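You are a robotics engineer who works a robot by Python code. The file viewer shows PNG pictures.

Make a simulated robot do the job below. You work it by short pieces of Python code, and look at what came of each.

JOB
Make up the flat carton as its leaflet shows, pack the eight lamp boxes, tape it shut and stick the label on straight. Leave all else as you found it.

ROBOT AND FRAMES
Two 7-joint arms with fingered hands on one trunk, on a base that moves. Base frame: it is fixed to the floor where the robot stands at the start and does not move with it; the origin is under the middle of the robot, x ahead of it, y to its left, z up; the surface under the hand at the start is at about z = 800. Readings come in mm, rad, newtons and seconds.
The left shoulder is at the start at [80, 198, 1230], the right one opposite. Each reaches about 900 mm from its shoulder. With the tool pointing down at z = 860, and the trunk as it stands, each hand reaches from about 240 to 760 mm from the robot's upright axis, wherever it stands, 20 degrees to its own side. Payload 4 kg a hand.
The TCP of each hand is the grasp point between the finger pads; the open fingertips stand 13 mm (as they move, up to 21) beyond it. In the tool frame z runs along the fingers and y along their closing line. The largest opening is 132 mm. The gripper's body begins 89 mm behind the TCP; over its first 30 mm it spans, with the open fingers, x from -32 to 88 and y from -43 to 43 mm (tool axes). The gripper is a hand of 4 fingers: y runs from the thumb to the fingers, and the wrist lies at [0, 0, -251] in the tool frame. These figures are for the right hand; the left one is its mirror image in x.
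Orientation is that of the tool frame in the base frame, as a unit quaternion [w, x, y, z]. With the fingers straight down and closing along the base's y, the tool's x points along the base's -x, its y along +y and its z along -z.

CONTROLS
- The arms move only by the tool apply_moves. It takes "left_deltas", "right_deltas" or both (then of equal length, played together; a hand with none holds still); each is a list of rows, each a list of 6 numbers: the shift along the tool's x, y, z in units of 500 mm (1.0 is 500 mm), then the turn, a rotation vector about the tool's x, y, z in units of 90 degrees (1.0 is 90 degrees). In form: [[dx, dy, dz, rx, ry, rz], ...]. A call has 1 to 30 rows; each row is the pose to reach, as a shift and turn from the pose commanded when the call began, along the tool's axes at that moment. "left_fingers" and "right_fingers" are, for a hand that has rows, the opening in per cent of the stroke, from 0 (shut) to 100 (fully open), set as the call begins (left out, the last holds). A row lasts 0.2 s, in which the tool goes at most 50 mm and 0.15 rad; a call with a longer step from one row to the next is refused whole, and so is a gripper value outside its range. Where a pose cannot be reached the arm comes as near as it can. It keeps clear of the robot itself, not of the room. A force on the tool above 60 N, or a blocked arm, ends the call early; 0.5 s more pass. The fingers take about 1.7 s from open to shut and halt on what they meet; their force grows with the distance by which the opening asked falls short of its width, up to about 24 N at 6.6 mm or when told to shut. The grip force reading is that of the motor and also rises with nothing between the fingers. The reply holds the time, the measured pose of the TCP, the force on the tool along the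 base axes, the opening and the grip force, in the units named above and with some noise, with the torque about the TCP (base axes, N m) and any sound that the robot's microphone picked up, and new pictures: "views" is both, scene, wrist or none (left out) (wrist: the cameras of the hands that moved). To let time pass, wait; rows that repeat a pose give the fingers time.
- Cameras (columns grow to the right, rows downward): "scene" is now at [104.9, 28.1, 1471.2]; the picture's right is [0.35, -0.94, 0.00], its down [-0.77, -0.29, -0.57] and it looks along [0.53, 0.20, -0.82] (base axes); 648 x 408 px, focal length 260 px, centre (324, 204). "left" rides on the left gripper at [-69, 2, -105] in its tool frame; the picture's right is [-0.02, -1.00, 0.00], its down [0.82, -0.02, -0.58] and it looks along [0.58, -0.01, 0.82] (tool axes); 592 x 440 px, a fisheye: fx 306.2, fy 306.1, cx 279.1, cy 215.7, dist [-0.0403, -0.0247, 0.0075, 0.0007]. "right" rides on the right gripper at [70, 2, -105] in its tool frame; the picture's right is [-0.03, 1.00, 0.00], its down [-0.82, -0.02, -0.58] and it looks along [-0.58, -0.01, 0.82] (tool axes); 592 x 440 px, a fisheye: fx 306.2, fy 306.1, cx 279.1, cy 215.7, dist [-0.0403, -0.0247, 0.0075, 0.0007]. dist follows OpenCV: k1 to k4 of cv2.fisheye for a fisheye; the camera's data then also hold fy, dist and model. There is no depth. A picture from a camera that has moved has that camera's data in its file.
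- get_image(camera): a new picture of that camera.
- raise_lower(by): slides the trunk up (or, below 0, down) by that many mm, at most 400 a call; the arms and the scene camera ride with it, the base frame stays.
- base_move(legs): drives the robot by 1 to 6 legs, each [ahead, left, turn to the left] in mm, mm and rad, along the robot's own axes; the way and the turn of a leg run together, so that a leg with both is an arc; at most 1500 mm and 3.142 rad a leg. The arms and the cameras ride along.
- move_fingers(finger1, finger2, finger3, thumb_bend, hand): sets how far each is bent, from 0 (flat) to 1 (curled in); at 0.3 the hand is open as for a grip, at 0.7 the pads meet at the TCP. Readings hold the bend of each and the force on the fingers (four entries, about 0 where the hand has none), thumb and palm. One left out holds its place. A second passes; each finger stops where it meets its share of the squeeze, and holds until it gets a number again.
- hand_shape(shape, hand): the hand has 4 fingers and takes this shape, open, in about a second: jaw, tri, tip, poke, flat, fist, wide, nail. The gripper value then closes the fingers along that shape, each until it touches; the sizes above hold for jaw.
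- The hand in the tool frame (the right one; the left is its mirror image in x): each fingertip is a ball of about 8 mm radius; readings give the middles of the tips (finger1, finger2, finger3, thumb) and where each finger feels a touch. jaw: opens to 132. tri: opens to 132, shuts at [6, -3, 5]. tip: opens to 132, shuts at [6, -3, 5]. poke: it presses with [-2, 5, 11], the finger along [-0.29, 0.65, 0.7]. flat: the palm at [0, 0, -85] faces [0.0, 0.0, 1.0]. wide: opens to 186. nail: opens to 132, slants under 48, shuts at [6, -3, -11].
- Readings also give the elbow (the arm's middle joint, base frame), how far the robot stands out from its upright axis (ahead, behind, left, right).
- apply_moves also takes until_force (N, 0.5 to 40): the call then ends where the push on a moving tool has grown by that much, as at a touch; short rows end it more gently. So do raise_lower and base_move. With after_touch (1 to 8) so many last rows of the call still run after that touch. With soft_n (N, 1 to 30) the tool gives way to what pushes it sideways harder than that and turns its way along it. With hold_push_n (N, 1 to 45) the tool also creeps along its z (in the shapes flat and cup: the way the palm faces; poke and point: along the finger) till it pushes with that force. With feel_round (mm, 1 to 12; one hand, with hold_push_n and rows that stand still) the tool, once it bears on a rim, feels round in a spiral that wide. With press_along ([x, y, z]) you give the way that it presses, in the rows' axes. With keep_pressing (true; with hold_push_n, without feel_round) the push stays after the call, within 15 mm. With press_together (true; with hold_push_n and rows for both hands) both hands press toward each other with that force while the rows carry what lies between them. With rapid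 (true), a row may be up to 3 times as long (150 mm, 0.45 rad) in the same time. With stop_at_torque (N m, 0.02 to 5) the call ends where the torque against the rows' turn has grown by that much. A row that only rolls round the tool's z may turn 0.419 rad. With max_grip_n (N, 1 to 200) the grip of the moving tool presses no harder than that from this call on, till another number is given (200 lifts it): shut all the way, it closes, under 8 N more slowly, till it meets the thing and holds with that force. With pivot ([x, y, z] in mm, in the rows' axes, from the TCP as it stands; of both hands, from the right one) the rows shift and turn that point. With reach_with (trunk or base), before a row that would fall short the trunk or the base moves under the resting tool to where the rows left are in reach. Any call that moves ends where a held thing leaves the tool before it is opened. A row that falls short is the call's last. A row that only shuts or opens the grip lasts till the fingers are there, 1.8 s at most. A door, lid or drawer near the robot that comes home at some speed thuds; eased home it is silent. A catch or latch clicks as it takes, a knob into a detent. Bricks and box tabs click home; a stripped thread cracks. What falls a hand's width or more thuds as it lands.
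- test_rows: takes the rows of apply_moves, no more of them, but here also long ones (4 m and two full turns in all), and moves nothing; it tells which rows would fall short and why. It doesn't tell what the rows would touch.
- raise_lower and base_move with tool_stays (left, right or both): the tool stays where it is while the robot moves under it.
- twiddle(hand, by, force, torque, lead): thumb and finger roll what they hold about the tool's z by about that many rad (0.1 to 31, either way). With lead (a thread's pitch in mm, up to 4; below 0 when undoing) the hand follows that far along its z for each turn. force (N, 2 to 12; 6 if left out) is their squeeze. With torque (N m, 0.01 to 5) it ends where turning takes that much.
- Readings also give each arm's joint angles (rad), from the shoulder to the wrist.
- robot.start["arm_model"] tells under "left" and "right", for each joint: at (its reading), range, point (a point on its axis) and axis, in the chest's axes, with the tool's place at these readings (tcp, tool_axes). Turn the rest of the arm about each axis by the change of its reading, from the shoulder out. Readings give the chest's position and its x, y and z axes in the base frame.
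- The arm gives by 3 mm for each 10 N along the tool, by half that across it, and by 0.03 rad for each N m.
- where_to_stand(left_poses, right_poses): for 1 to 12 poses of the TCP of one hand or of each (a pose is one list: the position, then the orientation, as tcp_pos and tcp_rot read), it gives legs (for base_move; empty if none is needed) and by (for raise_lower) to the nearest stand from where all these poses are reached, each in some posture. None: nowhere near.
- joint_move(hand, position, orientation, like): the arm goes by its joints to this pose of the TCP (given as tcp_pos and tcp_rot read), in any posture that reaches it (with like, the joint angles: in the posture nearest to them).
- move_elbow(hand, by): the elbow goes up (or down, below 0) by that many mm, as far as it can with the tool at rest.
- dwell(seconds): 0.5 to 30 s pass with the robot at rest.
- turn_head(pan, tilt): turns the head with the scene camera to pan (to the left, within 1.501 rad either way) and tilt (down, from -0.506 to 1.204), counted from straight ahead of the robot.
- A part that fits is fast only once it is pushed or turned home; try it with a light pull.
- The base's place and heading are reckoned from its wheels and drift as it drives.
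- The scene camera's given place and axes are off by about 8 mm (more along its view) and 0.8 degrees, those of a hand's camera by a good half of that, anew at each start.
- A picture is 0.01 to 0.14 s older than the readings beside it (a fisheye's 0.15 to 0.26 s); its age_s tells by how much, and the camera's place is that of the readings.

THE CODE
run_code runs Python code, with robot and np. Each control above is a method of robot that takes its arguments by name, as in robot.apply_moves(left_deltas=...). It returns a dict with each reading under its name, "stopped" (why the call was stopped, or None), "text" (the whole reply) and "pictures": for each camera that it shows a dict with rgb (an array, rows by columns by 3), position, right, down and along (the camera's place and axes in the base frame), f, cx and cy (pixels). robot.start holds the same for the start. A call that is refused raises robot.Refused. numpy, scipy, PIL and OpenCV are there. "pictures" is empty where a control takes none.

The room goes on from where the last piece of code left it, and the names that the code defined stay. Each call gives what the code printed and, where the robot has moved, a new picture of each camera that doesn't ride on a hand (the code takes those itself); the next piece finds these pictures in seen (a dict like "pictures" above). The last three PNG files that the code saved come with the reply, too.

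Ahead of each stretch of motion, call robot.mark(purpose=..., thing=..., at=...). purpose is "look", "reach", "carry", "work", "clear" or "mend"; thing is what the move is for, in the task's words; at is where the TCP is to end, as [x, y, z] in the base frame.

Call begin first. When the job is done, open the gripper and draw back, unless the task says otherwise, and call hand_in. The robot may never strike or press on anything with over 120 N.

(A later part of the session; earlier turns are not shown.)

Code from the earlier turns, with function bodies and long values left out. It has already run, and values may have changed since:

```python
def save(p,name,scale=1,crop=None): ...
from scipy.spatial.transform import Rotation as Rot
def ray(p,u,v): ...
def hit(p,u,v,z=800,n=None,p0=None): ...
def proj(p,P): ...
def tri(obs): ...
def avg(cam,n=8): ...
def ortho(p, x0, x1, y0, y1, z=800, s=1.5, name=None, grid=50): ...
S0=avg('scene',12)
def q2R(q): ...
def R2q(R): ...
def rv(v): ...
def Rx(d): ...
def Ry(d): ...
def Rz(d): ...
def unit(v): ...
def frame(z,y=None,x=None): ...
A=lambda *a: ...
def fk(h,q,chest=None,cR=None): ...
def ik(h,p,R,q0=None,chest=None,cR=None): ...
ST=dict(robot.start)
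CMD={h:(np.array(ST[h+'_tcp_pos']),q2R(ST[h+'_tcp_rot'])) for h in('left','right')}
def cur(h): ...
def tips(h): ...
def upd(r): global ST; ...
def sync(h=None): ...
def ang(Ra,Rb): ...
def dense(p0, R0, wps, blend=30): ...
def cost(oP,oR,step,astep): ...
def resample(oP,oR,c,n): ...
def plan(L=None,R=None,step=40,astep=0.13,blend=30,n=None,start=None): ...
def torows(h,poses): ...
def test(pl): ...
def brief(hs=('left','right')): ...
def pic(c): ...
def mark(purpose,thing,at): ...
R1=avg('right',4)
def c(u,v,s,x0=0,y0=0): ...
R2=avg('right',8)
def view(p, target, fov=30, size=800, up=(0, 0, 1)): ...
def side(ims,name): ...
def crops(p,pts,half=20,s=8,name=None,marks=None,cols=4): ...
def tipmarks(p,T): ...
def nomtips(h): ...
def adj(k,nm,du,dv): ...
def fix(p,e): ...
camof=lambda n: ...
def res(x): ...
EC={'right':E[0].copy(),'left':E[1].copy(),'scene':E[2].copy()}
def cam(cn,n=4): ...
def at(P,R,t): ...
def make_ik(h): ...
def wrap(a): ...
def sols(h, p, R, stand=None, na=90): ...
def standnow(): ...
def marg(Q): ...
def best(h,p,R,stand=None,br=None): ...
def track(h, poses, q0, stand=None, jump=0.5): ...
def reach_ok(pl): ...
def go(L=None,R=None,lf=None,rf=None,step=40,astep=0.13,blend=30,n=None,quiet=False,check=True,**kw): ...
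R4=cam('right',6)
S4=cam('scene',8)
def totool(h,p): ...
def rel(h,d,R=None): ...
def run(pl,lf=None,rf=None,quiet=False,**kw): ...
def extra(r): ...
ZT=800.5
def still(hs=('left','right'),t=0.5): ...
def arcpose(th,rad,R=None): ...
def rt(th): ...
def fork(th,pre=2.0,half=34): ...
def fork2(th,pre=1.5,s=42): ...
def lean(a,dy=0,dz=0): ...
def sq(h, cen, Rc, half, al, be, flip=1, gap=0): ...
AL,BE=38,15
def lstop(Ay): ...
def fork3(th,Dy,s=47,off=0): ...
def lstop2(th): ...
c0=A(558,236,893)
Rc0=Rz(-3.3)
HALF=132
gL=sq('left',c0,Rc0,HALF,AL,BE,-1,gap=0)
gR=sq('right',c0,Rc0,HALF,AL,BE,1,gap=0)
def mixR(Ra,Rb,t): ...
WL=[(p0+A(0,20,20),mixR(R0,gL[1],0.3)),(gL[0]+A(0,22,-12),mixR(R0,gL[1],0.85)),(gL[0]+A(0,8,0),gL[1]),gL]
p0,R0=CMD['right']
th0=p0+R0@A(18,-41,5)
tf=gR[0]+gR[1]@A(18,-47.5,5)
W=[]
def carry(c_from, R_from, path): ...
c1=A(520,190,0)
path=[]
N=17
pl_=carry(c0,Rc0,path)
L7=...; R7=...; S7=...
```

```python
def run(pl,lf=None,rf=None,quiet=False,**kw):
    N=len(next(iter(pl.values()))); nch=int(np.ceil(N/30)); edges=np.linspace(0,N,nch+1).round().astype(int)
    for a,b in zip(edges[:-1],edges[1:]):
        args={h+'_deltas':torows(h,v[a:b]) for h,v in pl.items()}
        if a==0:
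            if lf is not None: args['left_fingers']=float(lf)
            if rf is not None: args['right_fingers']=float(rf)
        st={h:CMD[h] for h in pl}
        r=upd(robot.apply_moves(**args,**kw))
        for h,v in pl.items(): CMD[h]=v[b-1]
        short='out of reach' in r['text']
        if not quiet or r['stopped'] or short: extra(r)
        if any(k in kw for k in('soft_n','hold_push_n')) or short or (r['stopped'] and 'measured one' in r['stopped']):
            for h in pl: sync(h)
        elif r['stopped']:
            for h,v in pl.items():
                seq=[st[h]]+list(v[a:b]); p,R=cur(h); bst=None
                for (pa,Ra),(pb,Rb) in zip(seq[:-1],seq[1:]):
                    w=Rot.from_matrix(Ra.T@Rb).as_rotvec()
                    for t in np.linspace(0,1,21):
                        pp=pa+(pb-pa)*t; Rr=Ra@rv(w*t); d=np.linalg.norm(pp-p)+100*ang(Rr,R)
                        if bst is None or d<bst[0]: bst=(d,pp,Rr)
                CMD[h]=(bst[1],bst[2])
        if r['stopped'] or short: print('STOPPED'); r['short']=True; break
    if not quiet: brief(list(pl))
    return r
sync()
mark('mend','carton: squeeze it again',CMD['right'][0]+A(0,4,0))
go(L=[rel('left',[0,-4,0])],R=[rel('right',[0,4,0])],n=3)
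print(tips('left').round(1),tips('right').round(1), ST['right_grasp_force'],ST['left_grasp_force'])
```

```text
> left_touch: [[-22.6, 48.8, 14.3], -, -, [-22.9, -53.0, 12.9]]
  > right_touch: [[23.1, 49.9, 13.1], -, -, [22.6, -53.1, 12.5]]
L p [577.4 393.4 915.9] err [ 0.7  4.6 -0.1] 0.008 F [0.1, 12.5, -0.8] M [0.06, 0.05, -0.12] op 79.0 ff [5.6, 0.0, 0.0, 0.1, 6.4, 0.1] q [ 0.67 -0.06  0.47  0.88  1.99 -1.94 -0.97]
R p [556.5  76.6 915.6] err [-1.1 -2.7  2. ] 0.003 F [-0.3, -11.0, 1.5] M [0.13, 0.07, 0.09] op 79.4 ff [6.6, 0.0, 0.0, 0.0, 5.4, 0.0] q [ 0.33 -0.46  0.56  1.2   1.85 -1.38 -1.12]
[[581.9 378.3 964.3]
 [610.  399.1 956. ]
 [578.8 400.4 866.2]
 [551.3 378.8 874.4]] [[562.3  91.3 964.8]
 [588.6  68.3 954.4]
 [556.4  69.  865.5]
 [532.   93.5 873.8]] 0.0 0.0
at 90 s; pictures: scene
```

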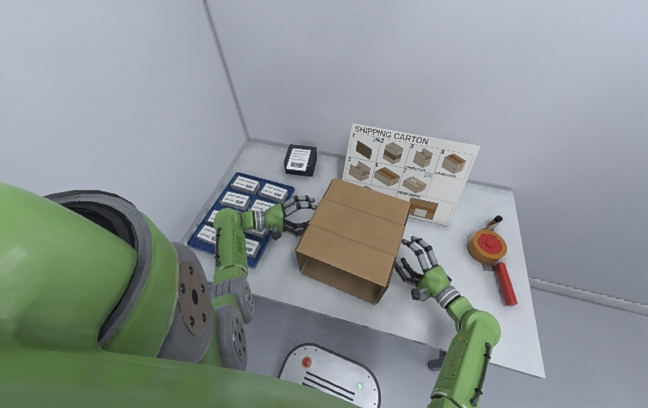

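```python
S7=cam('scene')
px={k:c(u,v,4,200,170) for k,(u,v) in dict(Bf=(534,38),Cf=(838,130),B=(388,324),C=(745,467)).items()}
Pt=np.array([hit(S7,*v,z=983) for v in px.values()]); print(Pt.round(1),Pt.mean(0))
yaw=np.degrees(np.arctan2(*((Pt[0]+Pt[1]-Pt[2]-Pt[3])[[1,0]]))); print(yaw)
c0=A(Pt.mean(0)[0],235,893); Rc0=Rz(-2.2)
path=[]; c1=A(515,190,0)
for t in np.linspace(0,1,N+1)[1:]:
    s=np.clip((t-0.08)/0.9,0,1); s=s*s*(3-2*s)*0.5+s*0.5; psi=np.radians(90*s)
    z=ZT+142*np.sin(psi)+92.5*np.cos(psi)+14*min(1,t/0.08,(1-t)/0.1+0.45)
    path.append((A(c0[0]+(c1[0]-c0[0])*s,c0[1]+(c1[1]-c0[1])*s,z),Rz(-2.2*(1-s))@Ry(90*s)))
pl_=carry(c0,Rc0,path)
mark('carry','carton: stand it up',pl_['right'][-1][0])
if reach_ok(pl_):
    run(pl_)
    print(tips('left').round(1),tips('right').round(1))
    R7=cam('right'); L7=cam('left'); S7=cam('scene')
    side([R7,L7],'a.png'); save(S7,'s.png',4,(200,150,520,380))
```

```text
[[698.4 358.9 983. ]
 [694.1 106.4 983. ]
 [421.  367.4 983. ]
 [411.1 115.3 983. ]] [556.17283932 236.99345412 983.        ]
-1.7805151787338527
  > left_touch: [[-23.2, 50.7, 15.4], -, -, [-22.7, -51.4, 12.9]]
  > right_touch: [[22.6, 49.4, 13.9], -, -, [22.7, -53.1, 12.6]]
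L p [536.5 348.5 931.9] err [-1.5  4.  -2.3] 0.008 F [0.2, 13.2, -2.0] M [-0.09, -0.2, 0.05] op 80.0 ff [7.1, 0.1, 0.2, 0.0, 6.2, 0.0] q [ 0.39  0.08  0.92  0.39  1.8  -2.54  0.88]
R p [535.   31.9 943.9] err [-0.6 -2.6  2.5] 0.002 F [0.4, -13.6, -0.4] M [0.08, 0.18, -0.1] op 77.8 ff [7.5, 0.0, 0.1, 0.1, 5.9, 0.1] q [ 0.3  -0.03  1.04  0.42  1.78 -2.47  0.92]
[[586.1 333.6 925.4]
 [576.4 355.9 899.5]
 [485.  355.1 931.8]
 [496.2 332.4 958.9]] [[584.3  46.7 938.8]
 [573.9  24.9 911.5]
 [484.8  24.4 943.5]
 [493.   48.  970.2]]
at 94 s; pictures: scene, a.png, s.png
```

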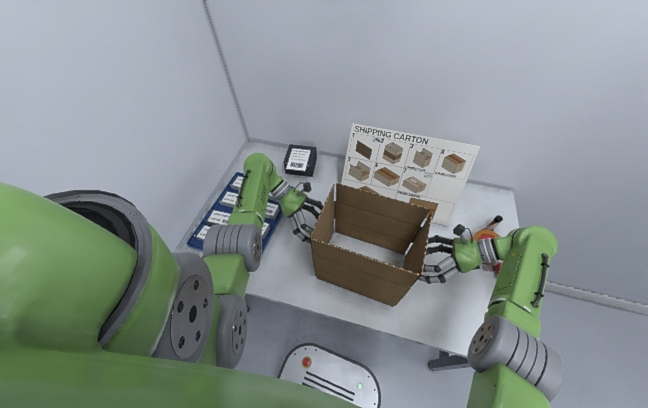

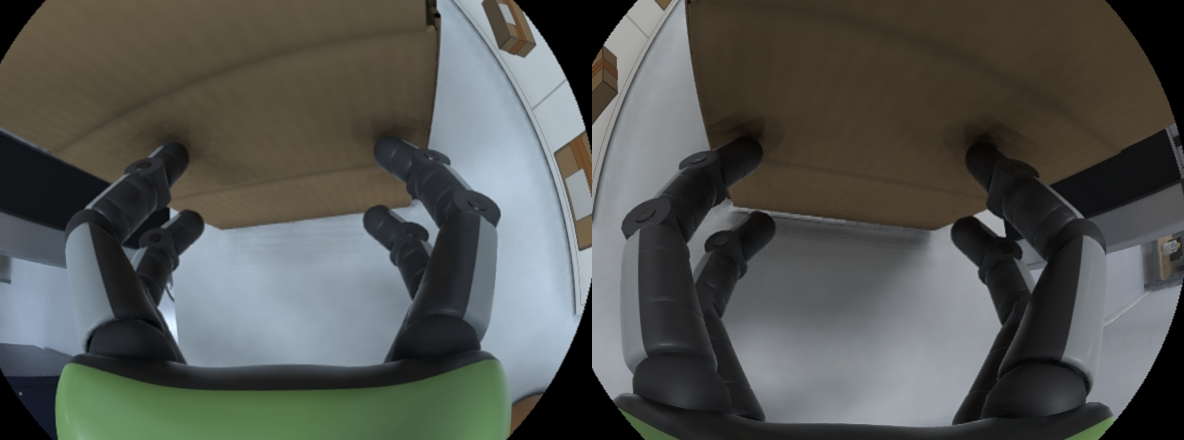

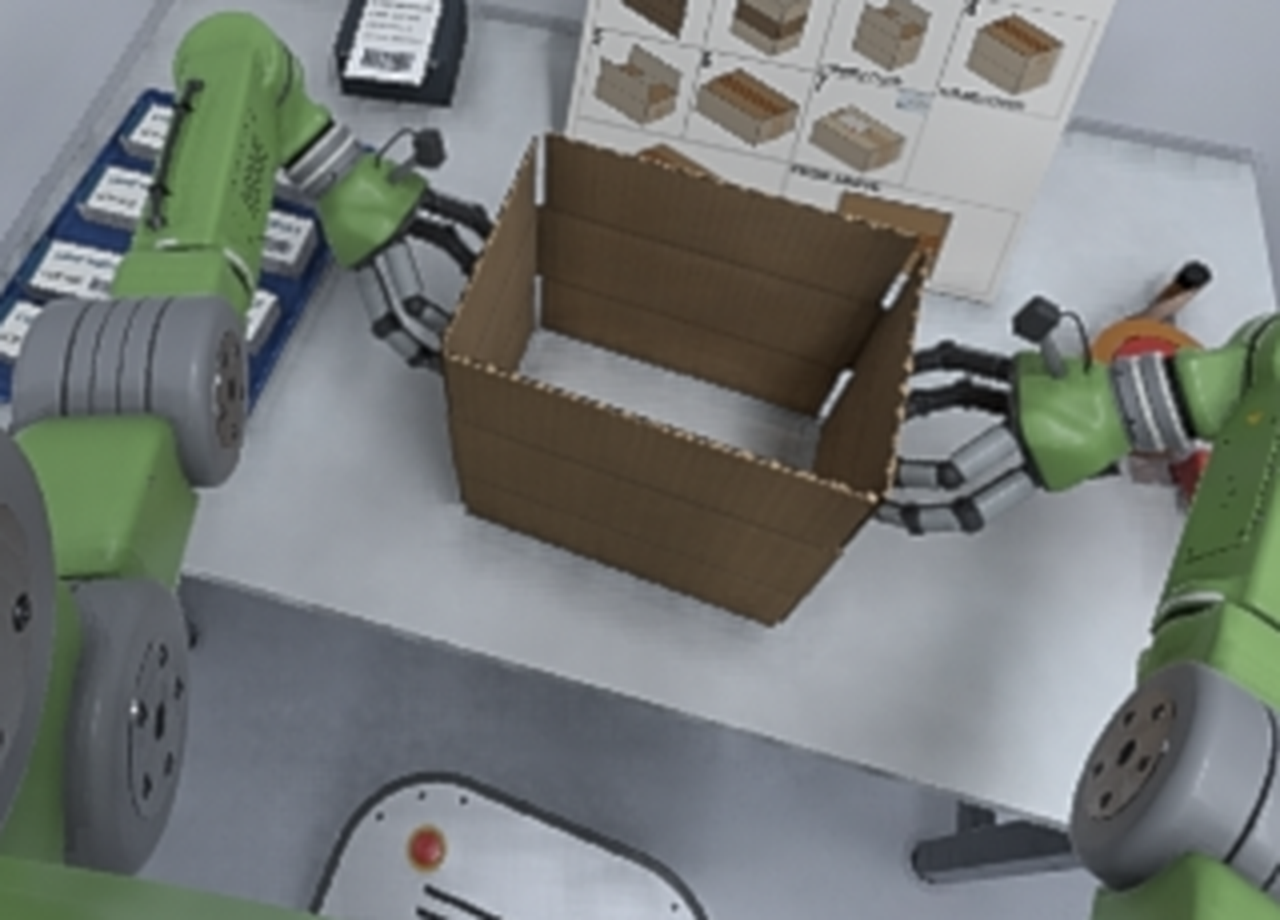

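```python
def cart(x):
    # x: cx,cy,cz,yaw,pitch,roll,skew
    Rc=Rz(x[3])@Ry(x[4])@Rx(x[5]); return A(*x[:3]),Rc
pts={'tnl':(447,354),'tnr':(876,497),'tfl':(547,135),'tfr':(916,235),'bnl':(467,508),'bnr':(775,624),'bfl':(543,327)}
pts={k:c(u,v,4,200,150) for k,(u,v) in pts.items()}
crops(S7,list(pts.values()),8,12,'a.png',cols=7)
side([view(R7,A(515,55,810),70,750),view(L7,A(515,325,810),70,750)],'b.png')
for z in (1086,1090,1094): print(z,[hit(S7,*pts[k],z=z).round(1) for k in('tnl','tnr','tfl','tfr')])
print([hit(S7,*pts[k],z=807).round(1) for k in('bnl','bnr','bfl')])
```

```text
1086 [array([ 424.3,  319.7, 1086. ]), array([ 426.3,   65.5, 1086. ]), array([ 604.8,  318.8, 1086. ]), array([ 610.4,   68.7, 1086. ])]
1090 [array([ 422.4,  318.8, 1090. ]), array([ 424.5,   66.4, 1090. ]), array([ 601.7,  317.9, 1090. ]), array([ 607.2,   69.6, 1090. ])]
1094 [array([ 420.6,  317.8, 1094. ]), array([ 422.6,   67.3, 1094. ]), array([ 598.5,  316.9, 1094. ]), array([ 604. ,   70.5, 1094. ])]
[array([428.5, 315.3, 807. ]), array([427.5,  59.6, 807. ]), array([609.6, 312.3, 807. ])]
at 94 s; pictures: a.png, b.png
```

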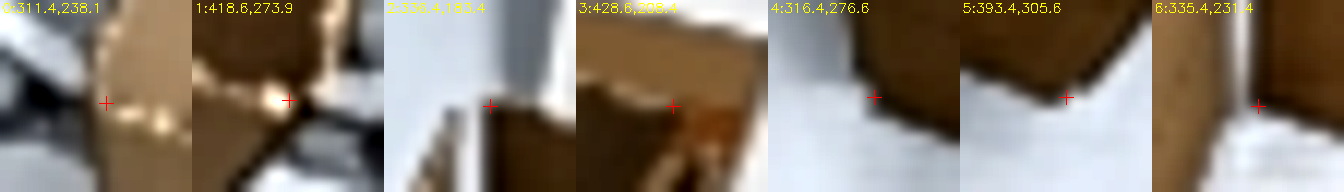

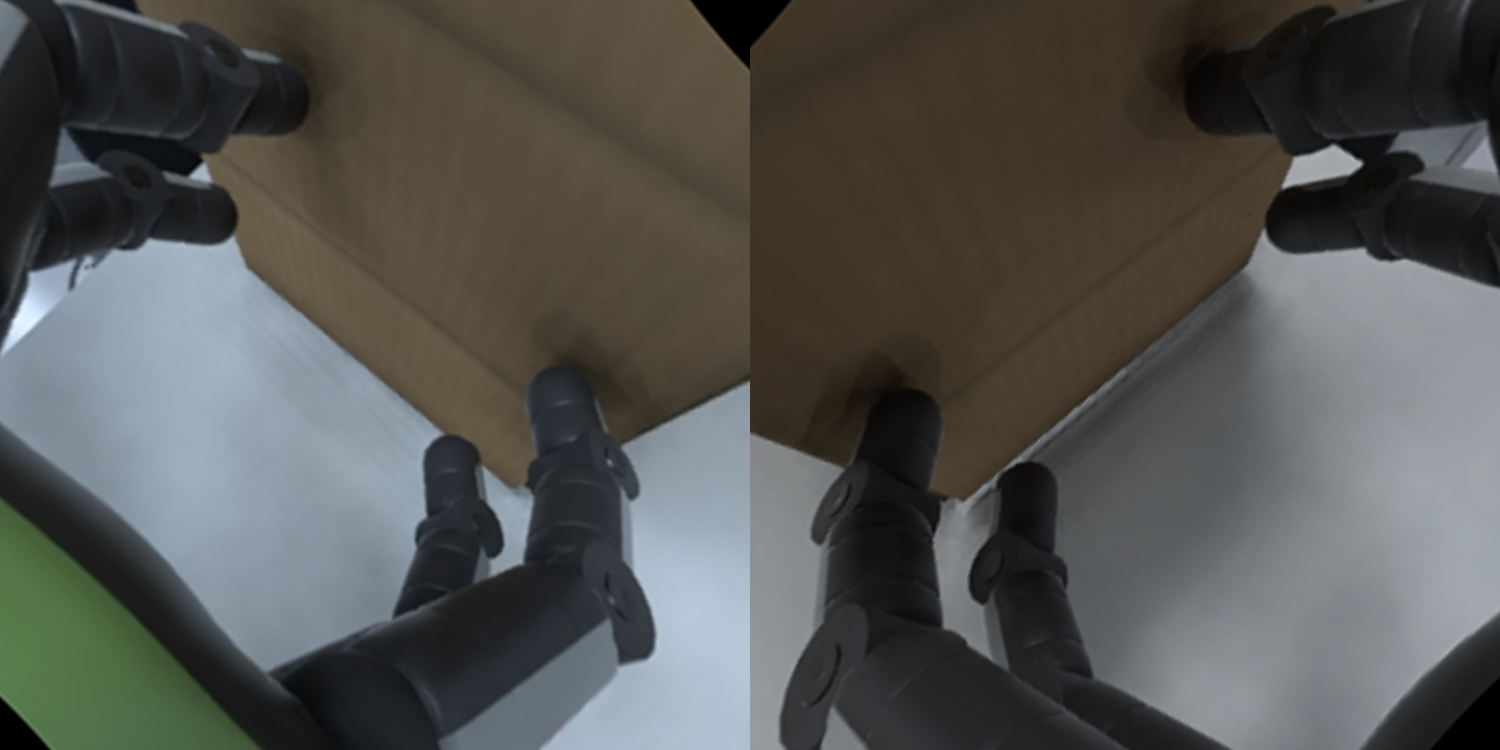

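```python
mark('carry','carton: set it down',CMD['right'][0]+A(0,0,-6))
go(L=[rel('left',[0,0,-11])],R=[rel('right',[0,0,-11])],step=2,until_force=1.8)
still()
print(tips('left').round(1),tips('right').round(1))
```

```text
> left_touch: [[-22.6, 50.5, 15.2], -, -, [-23.1, -53.4, 14.1]]
  > right_touch: [[23.5, 45.9, 14.5], -, -, [23.8, -49.4, 14.0]]
  > stopped in row 4 (left hand): the force on the tool changed by as much as was asked; the commanded pose now lies on the row's line, as far along as the tool got
STOPPED
L p [537.9 348.5 928.4] err [-0.1  4.  -0. ] 0.008 F [-0.5, 2.6, -0.4] M [-0.04, -0.05, -0.09] op 80.1 ff [0.3, 0.0, 0.0, 0.1, 2.5, 0.0] q [ 0.39  0.1   0.89  0.39  1.79 -2.53  0.86]
R p [536.8  31.1 938.2] err [ 1.2 -3.4  0. ] 0.009 F [-0.3, -2.7, -0.3] M [0.04, 0.05, 0.05] op 74.6 ff [0.6, 0.0, 0.1, 0.0, 2.2, 0.0] q [ 0.3  -0.01  1.02  0.42  1.76 -2.46  0.9 ]
  > left_mean force: [-0.22, 2.28, -0.33]
  > left_touch: [[-23.5, 49.8, 13.7], -, -, [-23.5, -51.7, 13.2]]
  > right_mean force: [0.47, -2.81, 0.36]
  > right_touch: [[23.2, 49.0, 14.5], -, -, [23.9, -51.5, 12.7]]
L p [538.2 348.3 928.6] err [0.2 3.8 0.2] 0.007 F [0.2, 1.9, -0.4] M [-0.02, -0.03, -0.04] op 79.0 ff [0.7, 0.1, 0.0, 0.0, 1.4, 0.0] q [ 0.39  0.1   0.9   0.39  1.79 -2.52  0.86]
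R p [537.1  31.4 938.4] err [ 1.5 -3.1  0.2] 0.006 F [-0.2, -2.3, 0.0] M [-0.03, 0.03, -0.03] op 77.5 ff [1.2, 0.0, 0.1, 0.0, 0.8, 0.1] q [ 0.3  -0.01  1.02  0.42  1.76 -2.46  0.9 ]
[[587.  334.1 924.1]
 [578.2 355.6 896.2]
 [486.7 354.9 928.4]
 [497.7 332.2 955.5]] [[585.3  46.3 932.8]
 [576.1  24.5 906.2]
 [487.   23.7 937.9]
 [496.3  47.8 964.4]]
at 96 s; pictures: scene
```

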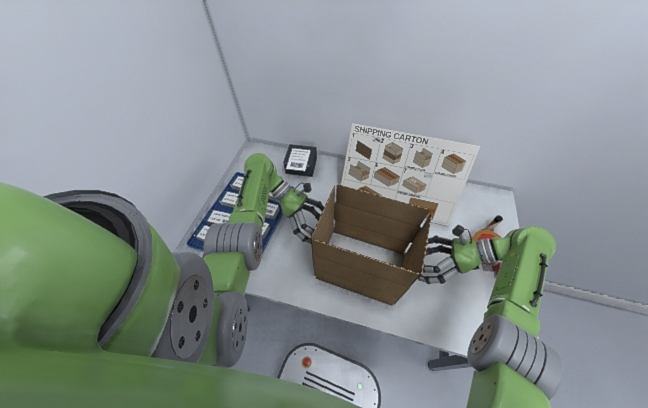

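```python
sync()
def flapR(h,tilt,yaw=0):
    # tool leans outward by tilt from vertical, closing line along the hinge, camera inboard
    sg=1 if h=='left' else -1; a=np.radians(tilt)
    z=A(0,-sg*np.sin(a),-np.cos(a)); inb=A(0,-sg*np.cos(a),np.sin(a))
    return Rz(yaw)@frame(z,x=inb*(-sg))
cC=A(516,190,991)
def inner(h): return A(-18 if h=='left' else 18,0,5)
preL=(at(cC+A(-15,131+50,58),flapR('left',45),inner('left')),flapR('left',45))
preR=(at(cC+A(15,-131-50,58),flapR('right',45),inner('right')),flapR('right',45))
print(ang(CMD['left'][1],preL[1]),ang(CMD['right'][1],preR[1]))
mark('reach','carton, the two short bottom flaps',preR[0])
go(L=[rel('left',[0,36,8]),preL],R=[rel('right',[0,-36,8]),preR],lf=25,rf=25,step=22,blend=15)
R7=cam('right'); L7=cam('left'); S7=cam('scene')
side([R7,L7],'a.png'); save(S7,'s.png',4,(200,150,520,380))
```

```text
0.35372881458910815 0.3452990675856764
L p [ 503.5  388.4 1040.1] err [2.5 1.1 0.3] 0.004 F [1.1, 0.5, 0.3] M [-0.01, -0.01, 0.0] op 32.4 ff [0.0, 0.1, 0.0, 0.0, 0.1, 0.0] q [ 0.52 -0.44  1.62  0.53  1.93 -2.73  0.9 ]
R p [ 526.8   -8.7 1039.8] err [-4.2 -1.4 -0. ] 0.004 F [0.1, -0.5, 0.3] M [0.0, 0.02, 0.01] op 34.2 ff [0.1, 0.0, 0.0, 0.1, 0.0, 0.1] q [ 0.4  -0.39  1.51  0.64  1.86 -2.61  0.92]
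at 98 s; pictures: scene, a.png, s.png
```

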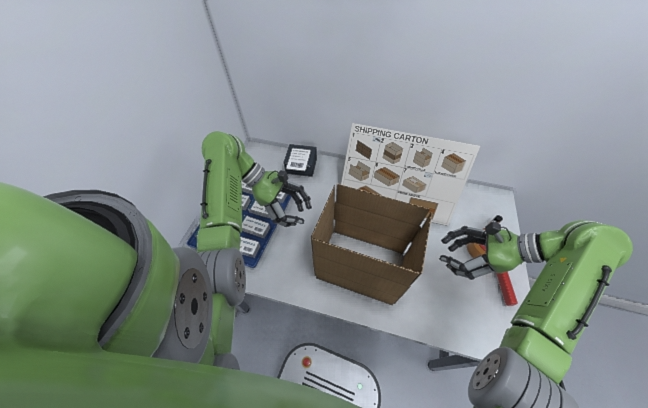

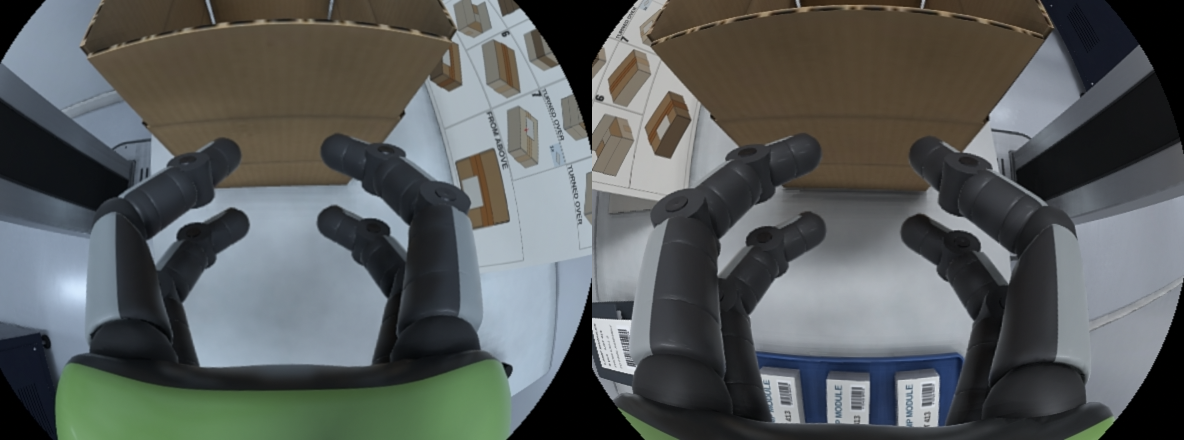

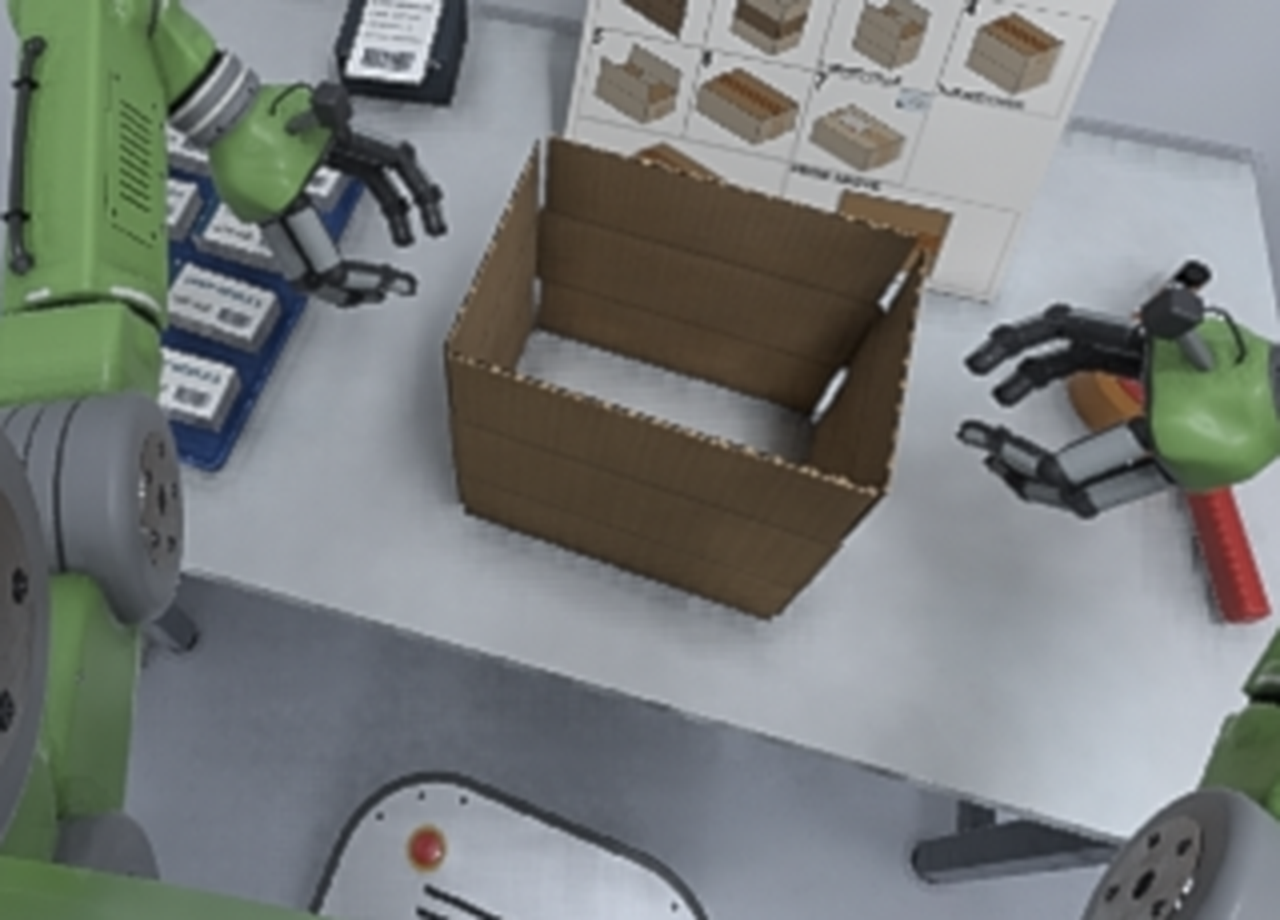

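```python
for z in(1080,1083,1086):
    print(z,[hit(R7,u,v,z=z).round(1) for u,v in[(88,54),(449,42)]],[hit(L7,u,v,z=z).round(1) for u,v in[(63,42),(452,36)]])
print('foot',[hit(R7,u,v,z=804).round(1) for u,v in[(214,187),(349,183)]],[hit(L7,u,v,z=804).round(1) for u,v in[(192,191),(337,191)]])
pts={'tnl':(451,351),'tnr':(878,493),'tfl':(551,138),'tfr':(916,237)}
print([hit(S7,*c(u,v,4,200,150),z=1086).round(1) for u,v in pts.values()])
def foldpath(h,cC,half=128):
    sg=1 if h=='left' else -1; ox=-22*sg
    W=[]
    def P(inw,up): return cC+A(ox,sg*(half-inw),up)
    outer=-inner(h)*[1,1,-1]
    for phi,tilt in[(-8,45),(15,45),(35,43),(55,38),(72,31)]:
        a=np.radians(phi); r=66
        R=flapR(h,tilt); W.append((at(P(r*np.sin(a)-11*np.cos(a),r*np.cos(a)+11*np.sin(a)),R,inner(h)),R))
    for inw,up,tilt in[(44,11,26),(55,-12,22),(52,-35,17),(36,-56,12)]:
        R=flapR(h,tilt); W.append((at(P(inw,up),R,outer),R))
    return W
FL=foldpath('left',cC); FR=foldpath('right',cC)
for a,b in zip(FL,FR):
    cl=a[0]+a[1]@A(-70,2,-105); cr=b[0]+b[1]@A(70,2,-105); wl=a[0]-251*a[1][:,2]; wr=b[0]-251*b[1][:,2]
    print(a[0].round(),b[0].round(),'cams',(cl-cr).round(),'wrists',(wl-wr).round())
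print(test(plan(L=FL,R=FR,step=15,blend=0)))
```

```text
1080 [array([ 436.8,   53.6, 1080. ]), array([ 604.9,   51.2, 1080. ])] [array([ 601.8,  323. , 1080. ]), array([ 429.7,  322.7, 1080. ])]
1083 [array([ 439.8,   50.4, 1083. ]), array([ 602.3,   48.1, 1083. ])] [array([ 597.9,  326.5, 1083. ]), array([ 432.5,  326.2, 1083. ])]
1086 [array([ 442.9,   47.3, 1086. ]), array([ 599.7,   45. , 1086. ])] [array([ 594.1,  330. , 1086. ]), array([ 435.3,  329.8, 1086. ])]
foot [array([441.4,  56.9, 804. ]), array([611.2,  57.8, 804. ])] [array([603.8, 327.7, 804. ]), array([427.3, 323.4, 804. ])]
[array([ 425.7,  318. , 1086. ]), array([ 427.7,   64.8, 1086. ]), array([ 602. ,  315.1, 1086. ]), array([ 607.5,   68.4, 1086. ])]
[ 494.  354. 1046.] [ 538.   26. 1046.] cams [-44. 378.   0.] wrists [-44. 684.   0.]
[ 494.  328. 1048.] [ 538.   52. 1048.] cams [-44. 325.   0.] wrists [-44. 631.   0.]
[ 494.  306. 1043.] [ 538.   74. 1043.] cams [-44. 272.   0.] wrists [-44. 574.   0.]
[ 494.  288. 1031.] [ 538.   92. 1031.] cams [-44. 214.   0.] wrists [-44. 504.   0.]
[ 494.  277. 1017.] [ 538.  103. 1017.] cams [-44. 161.   0.] wrists [-44. 432.   0.]
[ 494.  260. 1014.] [ 538.  120. 1014.] cams [-44. 106.   0.] wrists [-44. 360.   0.]
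[494. 248. 990.] [538. 132. 990.] cams [-44.  65.   0.] wrists [-44. 304.   0.]
[494. 250. 966.] [538. 130. 966.] cams [-44.  48.   0.] wrists [-44. 267.   0.]
[494. 265. 944.] [538. 115. 944.] cams [-44.  58.   0.] wrists [-44. 255.   0.]
every row is in reach
at 98 s; pictures: scene
```

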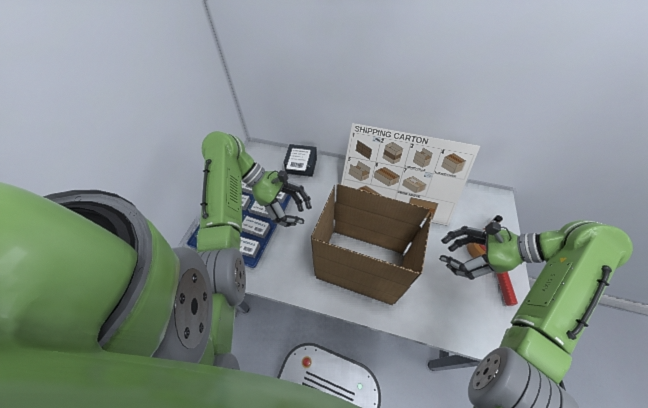

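```python
cC=A(518,189,990)
FL=foldpath('left',cC,131); FR=foldpath('right',cC,131)
mark('work','carton: fold in the two short bottom flaps',FR[5][0])
go(L=FL[:6],R=FR[:6],step=14,blend=0)
R7=cam('right'); L7=cam('left'); S7=cam('scene')
side([R7,L7],'a.png'); save(S7,'s.png',4,(200,150,520,380))
```

```text
> left_touch: [-, [23.3, 21.2, 14.3], [23.0, -22.9, 14.1], -]
  > right_touch: [-, [-22.5, 23.5, 14.5], [-23.4, -21.9, 13.8], -]
L p [ 496.2  262.7 1016.1] err [0.2 0.7 2.7] 0.004 F [0.1, 1.2, 4.0] M [0.1, 0.04, 0.02] op 32.4 ff [0.1, 1.6, 2.5, 0.1, 0.0, 0.0] q [ 0.01 -0.68  1.53  1.04  1.37 -2.38  1.03]
R p [ 538.8  114.8 1016.5] err [-1.2 -1.2  3.1] 0.008 F [0.6, -1.9, 4.6] M [-0.11, 0.1, 0.02] op 33.3 ff [0.0, 0.8, 4.4, 0.1, 0.1, 0.1] q [-0.08 -0.46  1.47  0.87  1.29 -2.27  1.03]
at 100 s; pictures: scene, a.png, s.png
```

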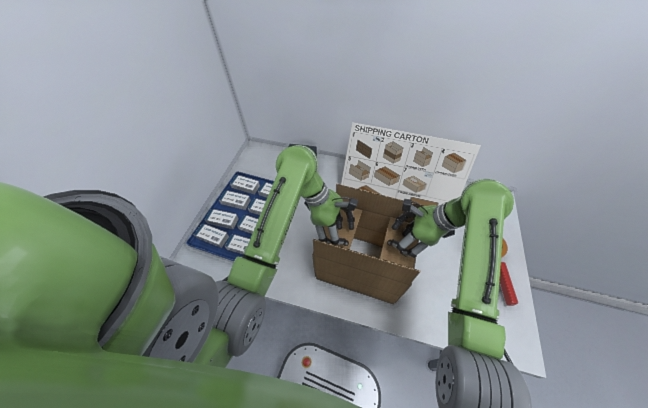

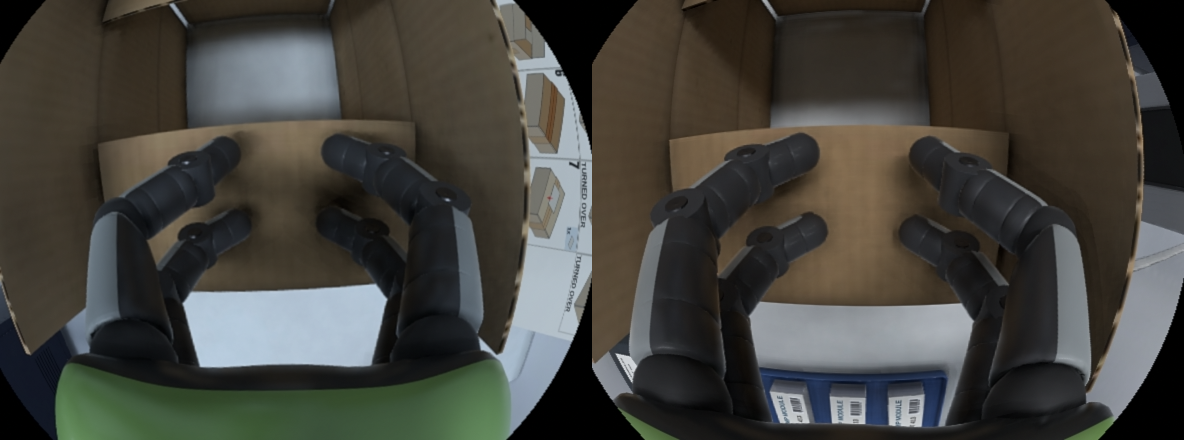

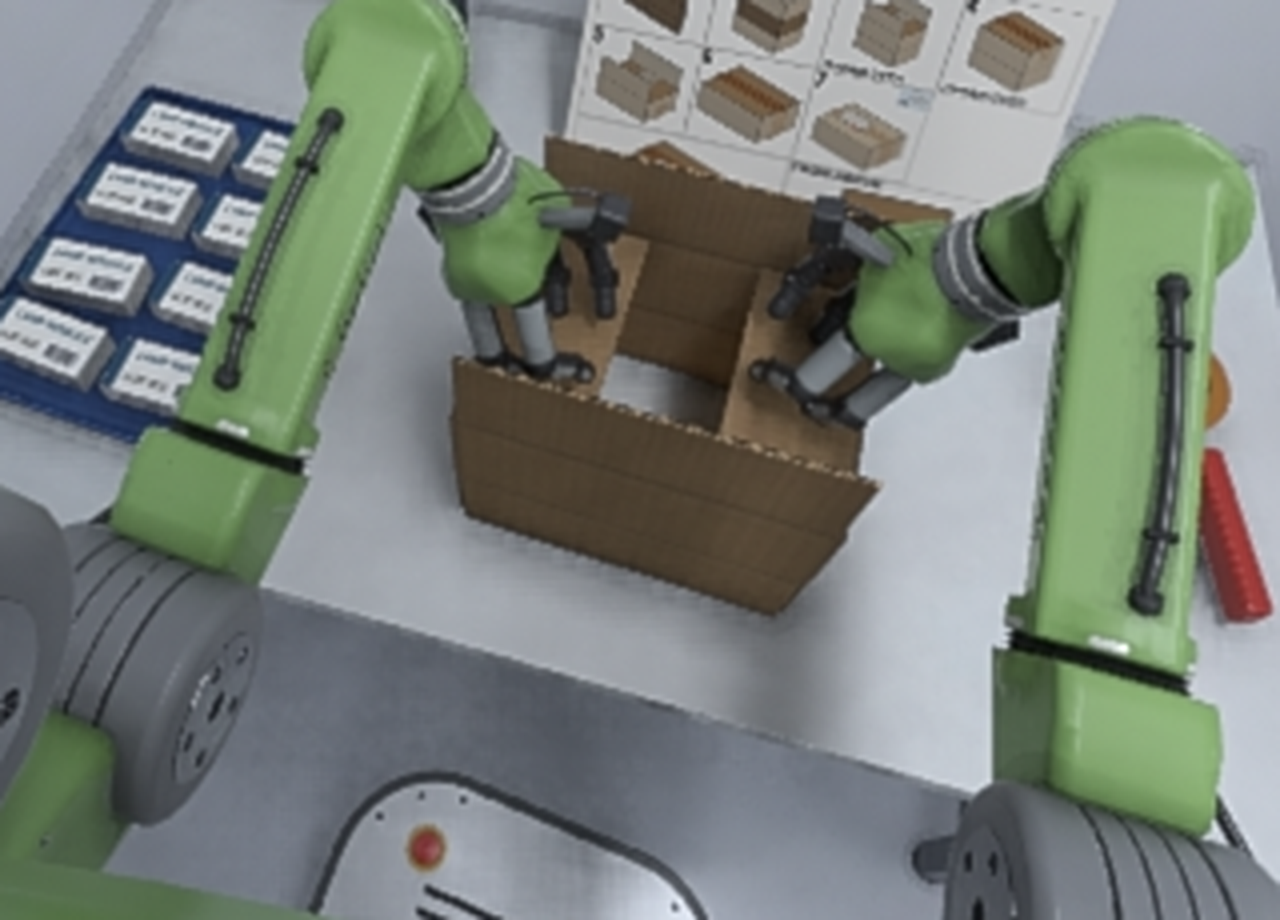

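```python
mark('work','carton: crease the two short bottom flaps',FR[-1][0])
go(L=FL[6:],R=FR[6:],step=6,blend=0,until_force=6)
print(tips('left').round(1),tips('right').round(1))
R7=cam('right'); L7=cam('left'); S7=cam('scene')
side([R7,L7],'a.png'); save(S7,'s.png',4,(200,150,520,380))
```

```text
> left_touch: [-, -, [23.9, -23.7, 10.9], -]
  > right_touch: [-, [-24.1, 25.3, 9.9], -, -]
L p [494.8 266.9 943.9] err [-1.2 -0.5  1.3] 0.007 F [0.4, -1.2, 2.3] M [0.02, 0.03, 0.02] op 32.4 ff [0.0, 0.1, 2.4, 0.0, 0.1, 0.0] q [-0.14 -0.61  1.34  1.08  1.   -2.22  0.98]
R p [538.4 111.4 942.6] err [-1.6  0.8 -0. ] 0.004 F [0.5, 1.8, 3.1] M [-0.04, -0.04, 0.02] op 33.0 ff [0.1, 2.1, 0.2, 0.1, 0.1, 0.0] q [-0.22 -0.39  1.3   0.87  0.94 -2.13  0.99]
[[519.2 248.5 942.1]
 [518.5 284.1 935.2]
 [470.8 283.8 935.6]
 [470.7 248.9 943.5]] [[563.  130.4 941.6]
 [563.5  94.9 932.6]
 [512.8  94.5 933.3]
 [514.1 131.1 941.3]]
at 104 s; pictures: scene, a.png, s.png
```

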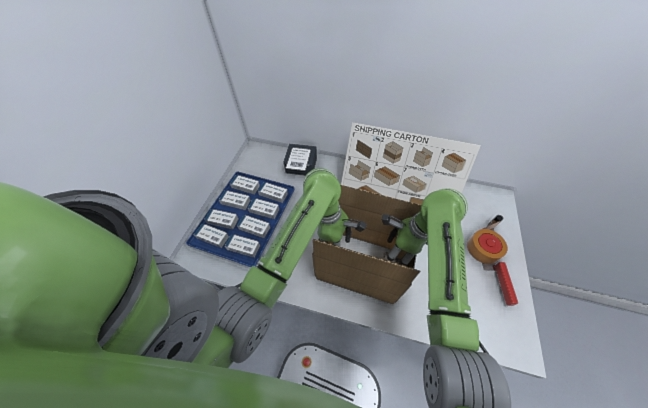

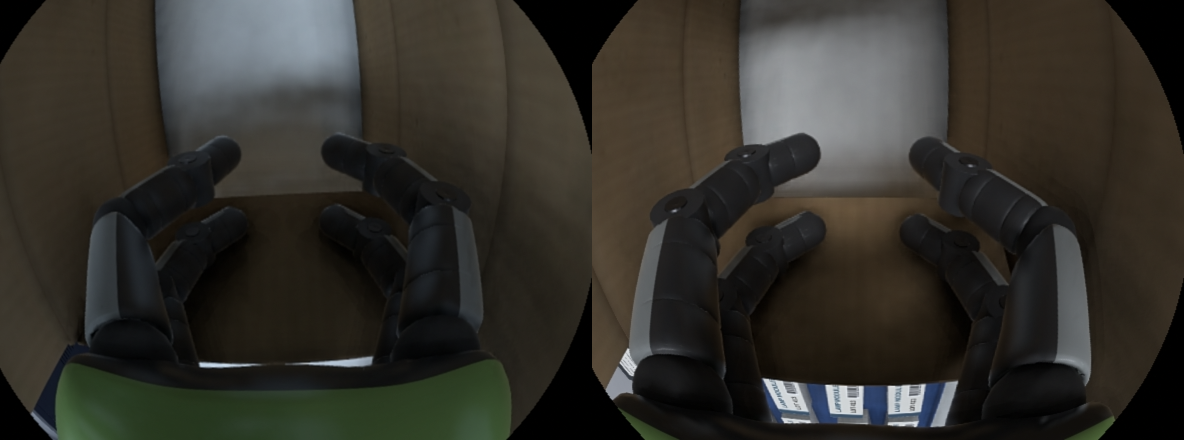

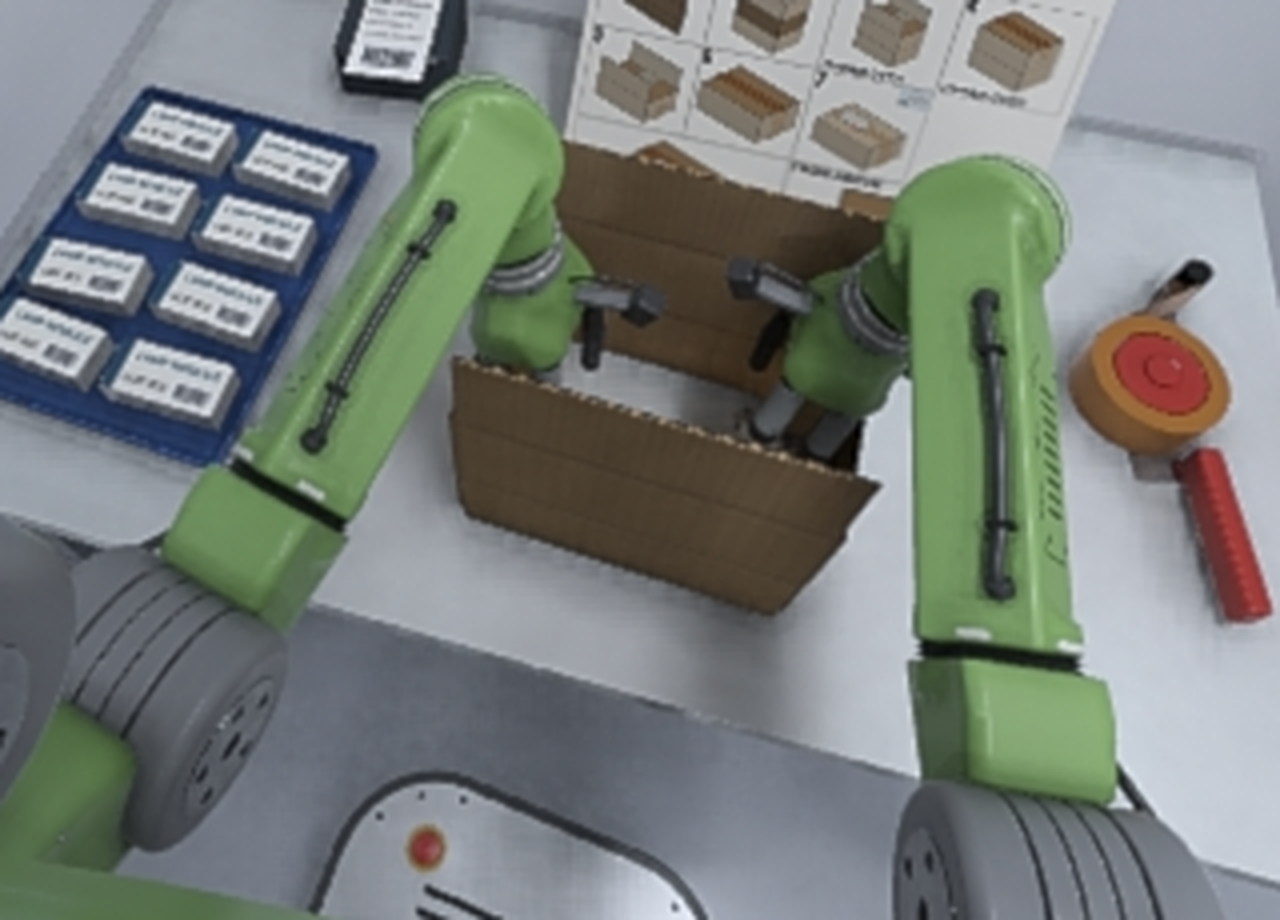

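```python
up=lambda w,dz,dy=0:(w[0]+A(0,dy,dz),w[1])
WL=[FL[7],FL[6],FL[5],up(FL[5],60,12)]; WR=[FR[7],FR[6],FR[5],up(FR[5],60,-12)]
mark('clear','carton, short bottom flaps',WR[-1][0])
go(L=WL,R=WR,step=18,blend=5)
R7=cam('right'); L7=cam('left'); S7=cam('scene')
side([R7,L7],'a.png'); save(S7,'s.png',4,(200,150,520,380))
```

```text
L p [ 495.5  274.6 1075. ] err [-0.5  0.6  1.6] 0.008 F [0.4, 0.4, 0.7] M [-0.01, -0.03, 0.02] op 32.4 ff [0.1, 0.1, 0.0, 0.1, 0.1, 0.1] q [ 0.05 -0.65  1.62  1.08  1.66 -2.7   1.34]
R p [ 540.   104.2 1073.7] err [0.  0.2 0.3] 0.004 F [0.1, -0.1, 0.4] M [-0.02, -0.01, 0.02] op 33.4 ff [0.0, 0.0, 0.1, 0.0, 0.0, 0.1] q [-0.06 -0.47  1.68  0.75  1.4  -2.42  1.15]
at 106 s; pictures: scene, a.png, s.png
```

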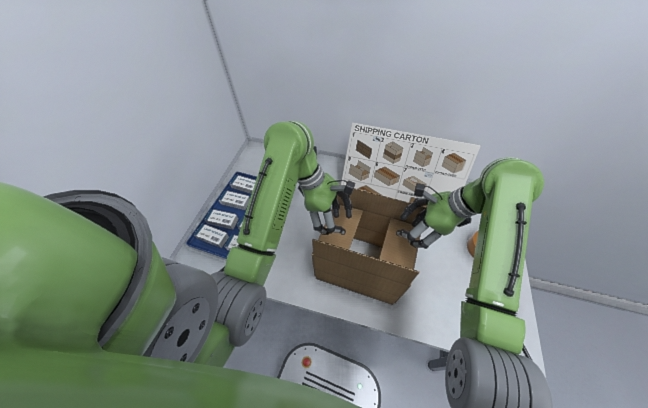

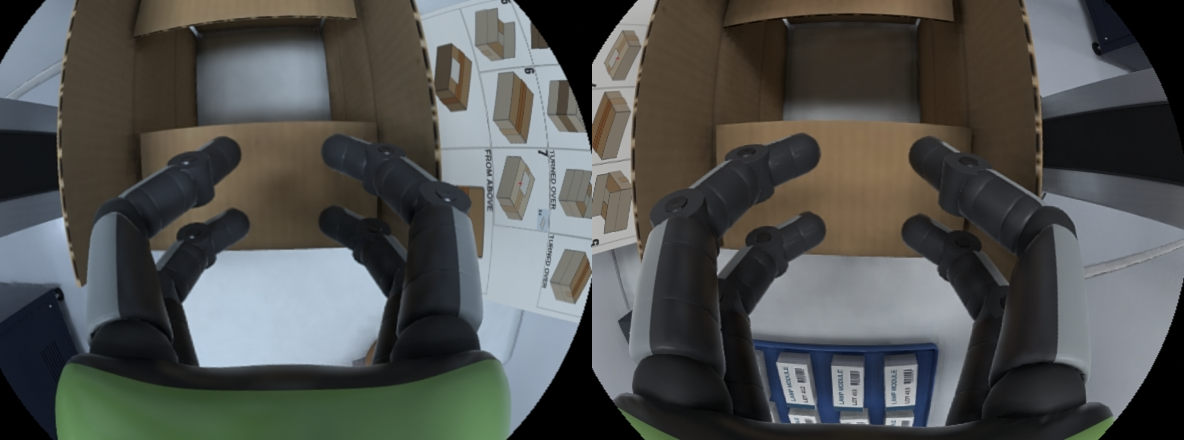

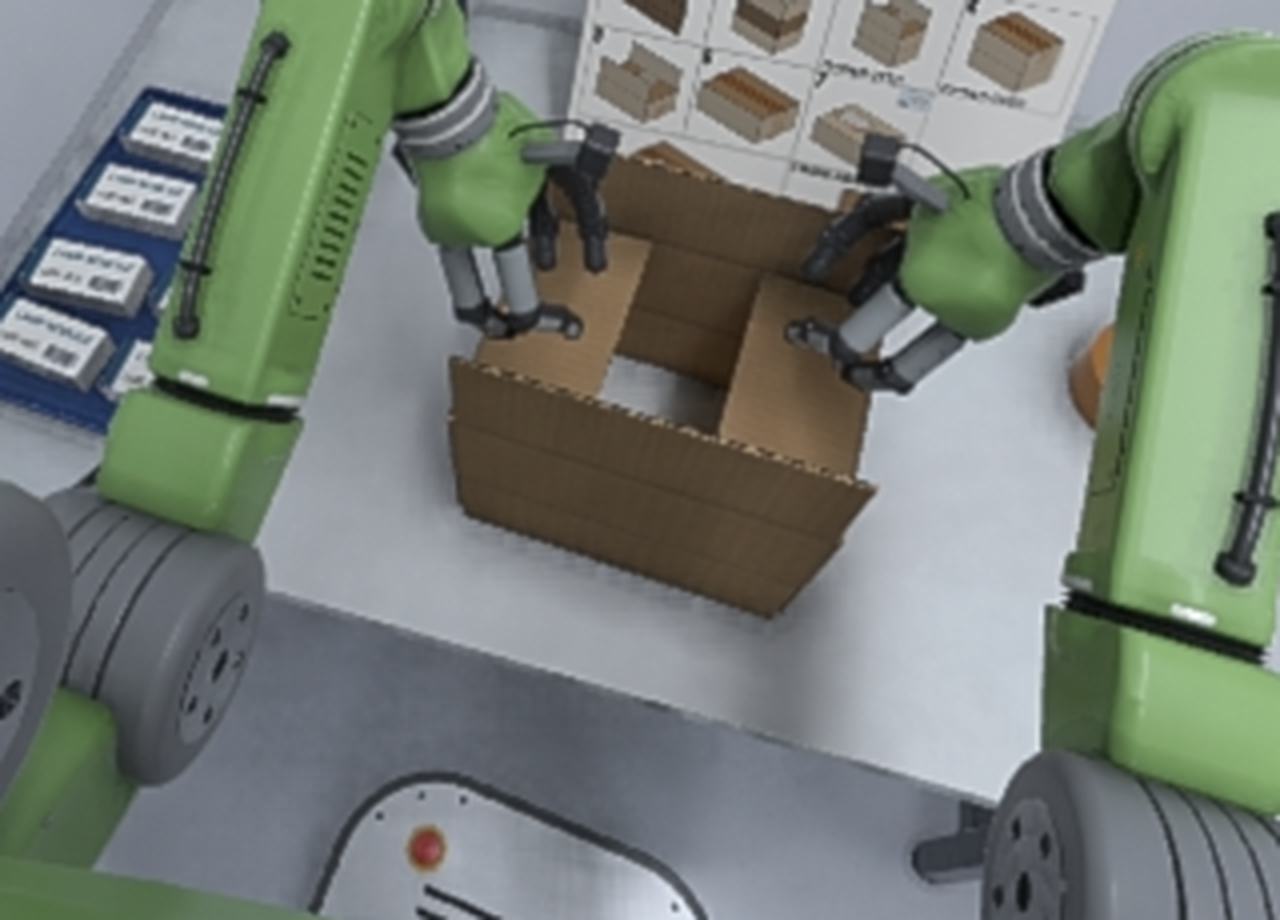

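```python
print(tri([(R7,377,123),(S7,*c(766,275,4,200,150))]), tri([(L7,716-592,124),(S7,*c(651,240,4,200,150))]))
S0c=fix(S0,EC['scene']); R1c=fix(R1,EC['right']); R2c=fix(R2,EC['right'])
V={'S0':view(S0c,A(700,-215,830),26,700),'S4':view(S4,A(690,-215,830),22,700),'R4':view(R4,A(730,-200,840),36,700),'R1':view(R1c,A(730,-200,840),30,700),'R2':view(R2c,A(830,-215,840),18,700),'S5':view(cam('scene',2),A(700,-215,830),26,700)}
side([V['S0'],V['S4']],'a.png'); side([V['R4'],V['R1']],'b.png'); side([V['R2']],'c.png')
```

```text
(array([607.94028067, 146.52358263, 991.70597057]), [array([ 0.1, -0.1]), array([0., 0.])]) (array([ 590.17296662,  231.93186459, 1018.29004421]), [array([0.4, 0.2]), array([ 0.1, -0.1])])
at 106 s; pictures: a.png, b.png, c.png
```

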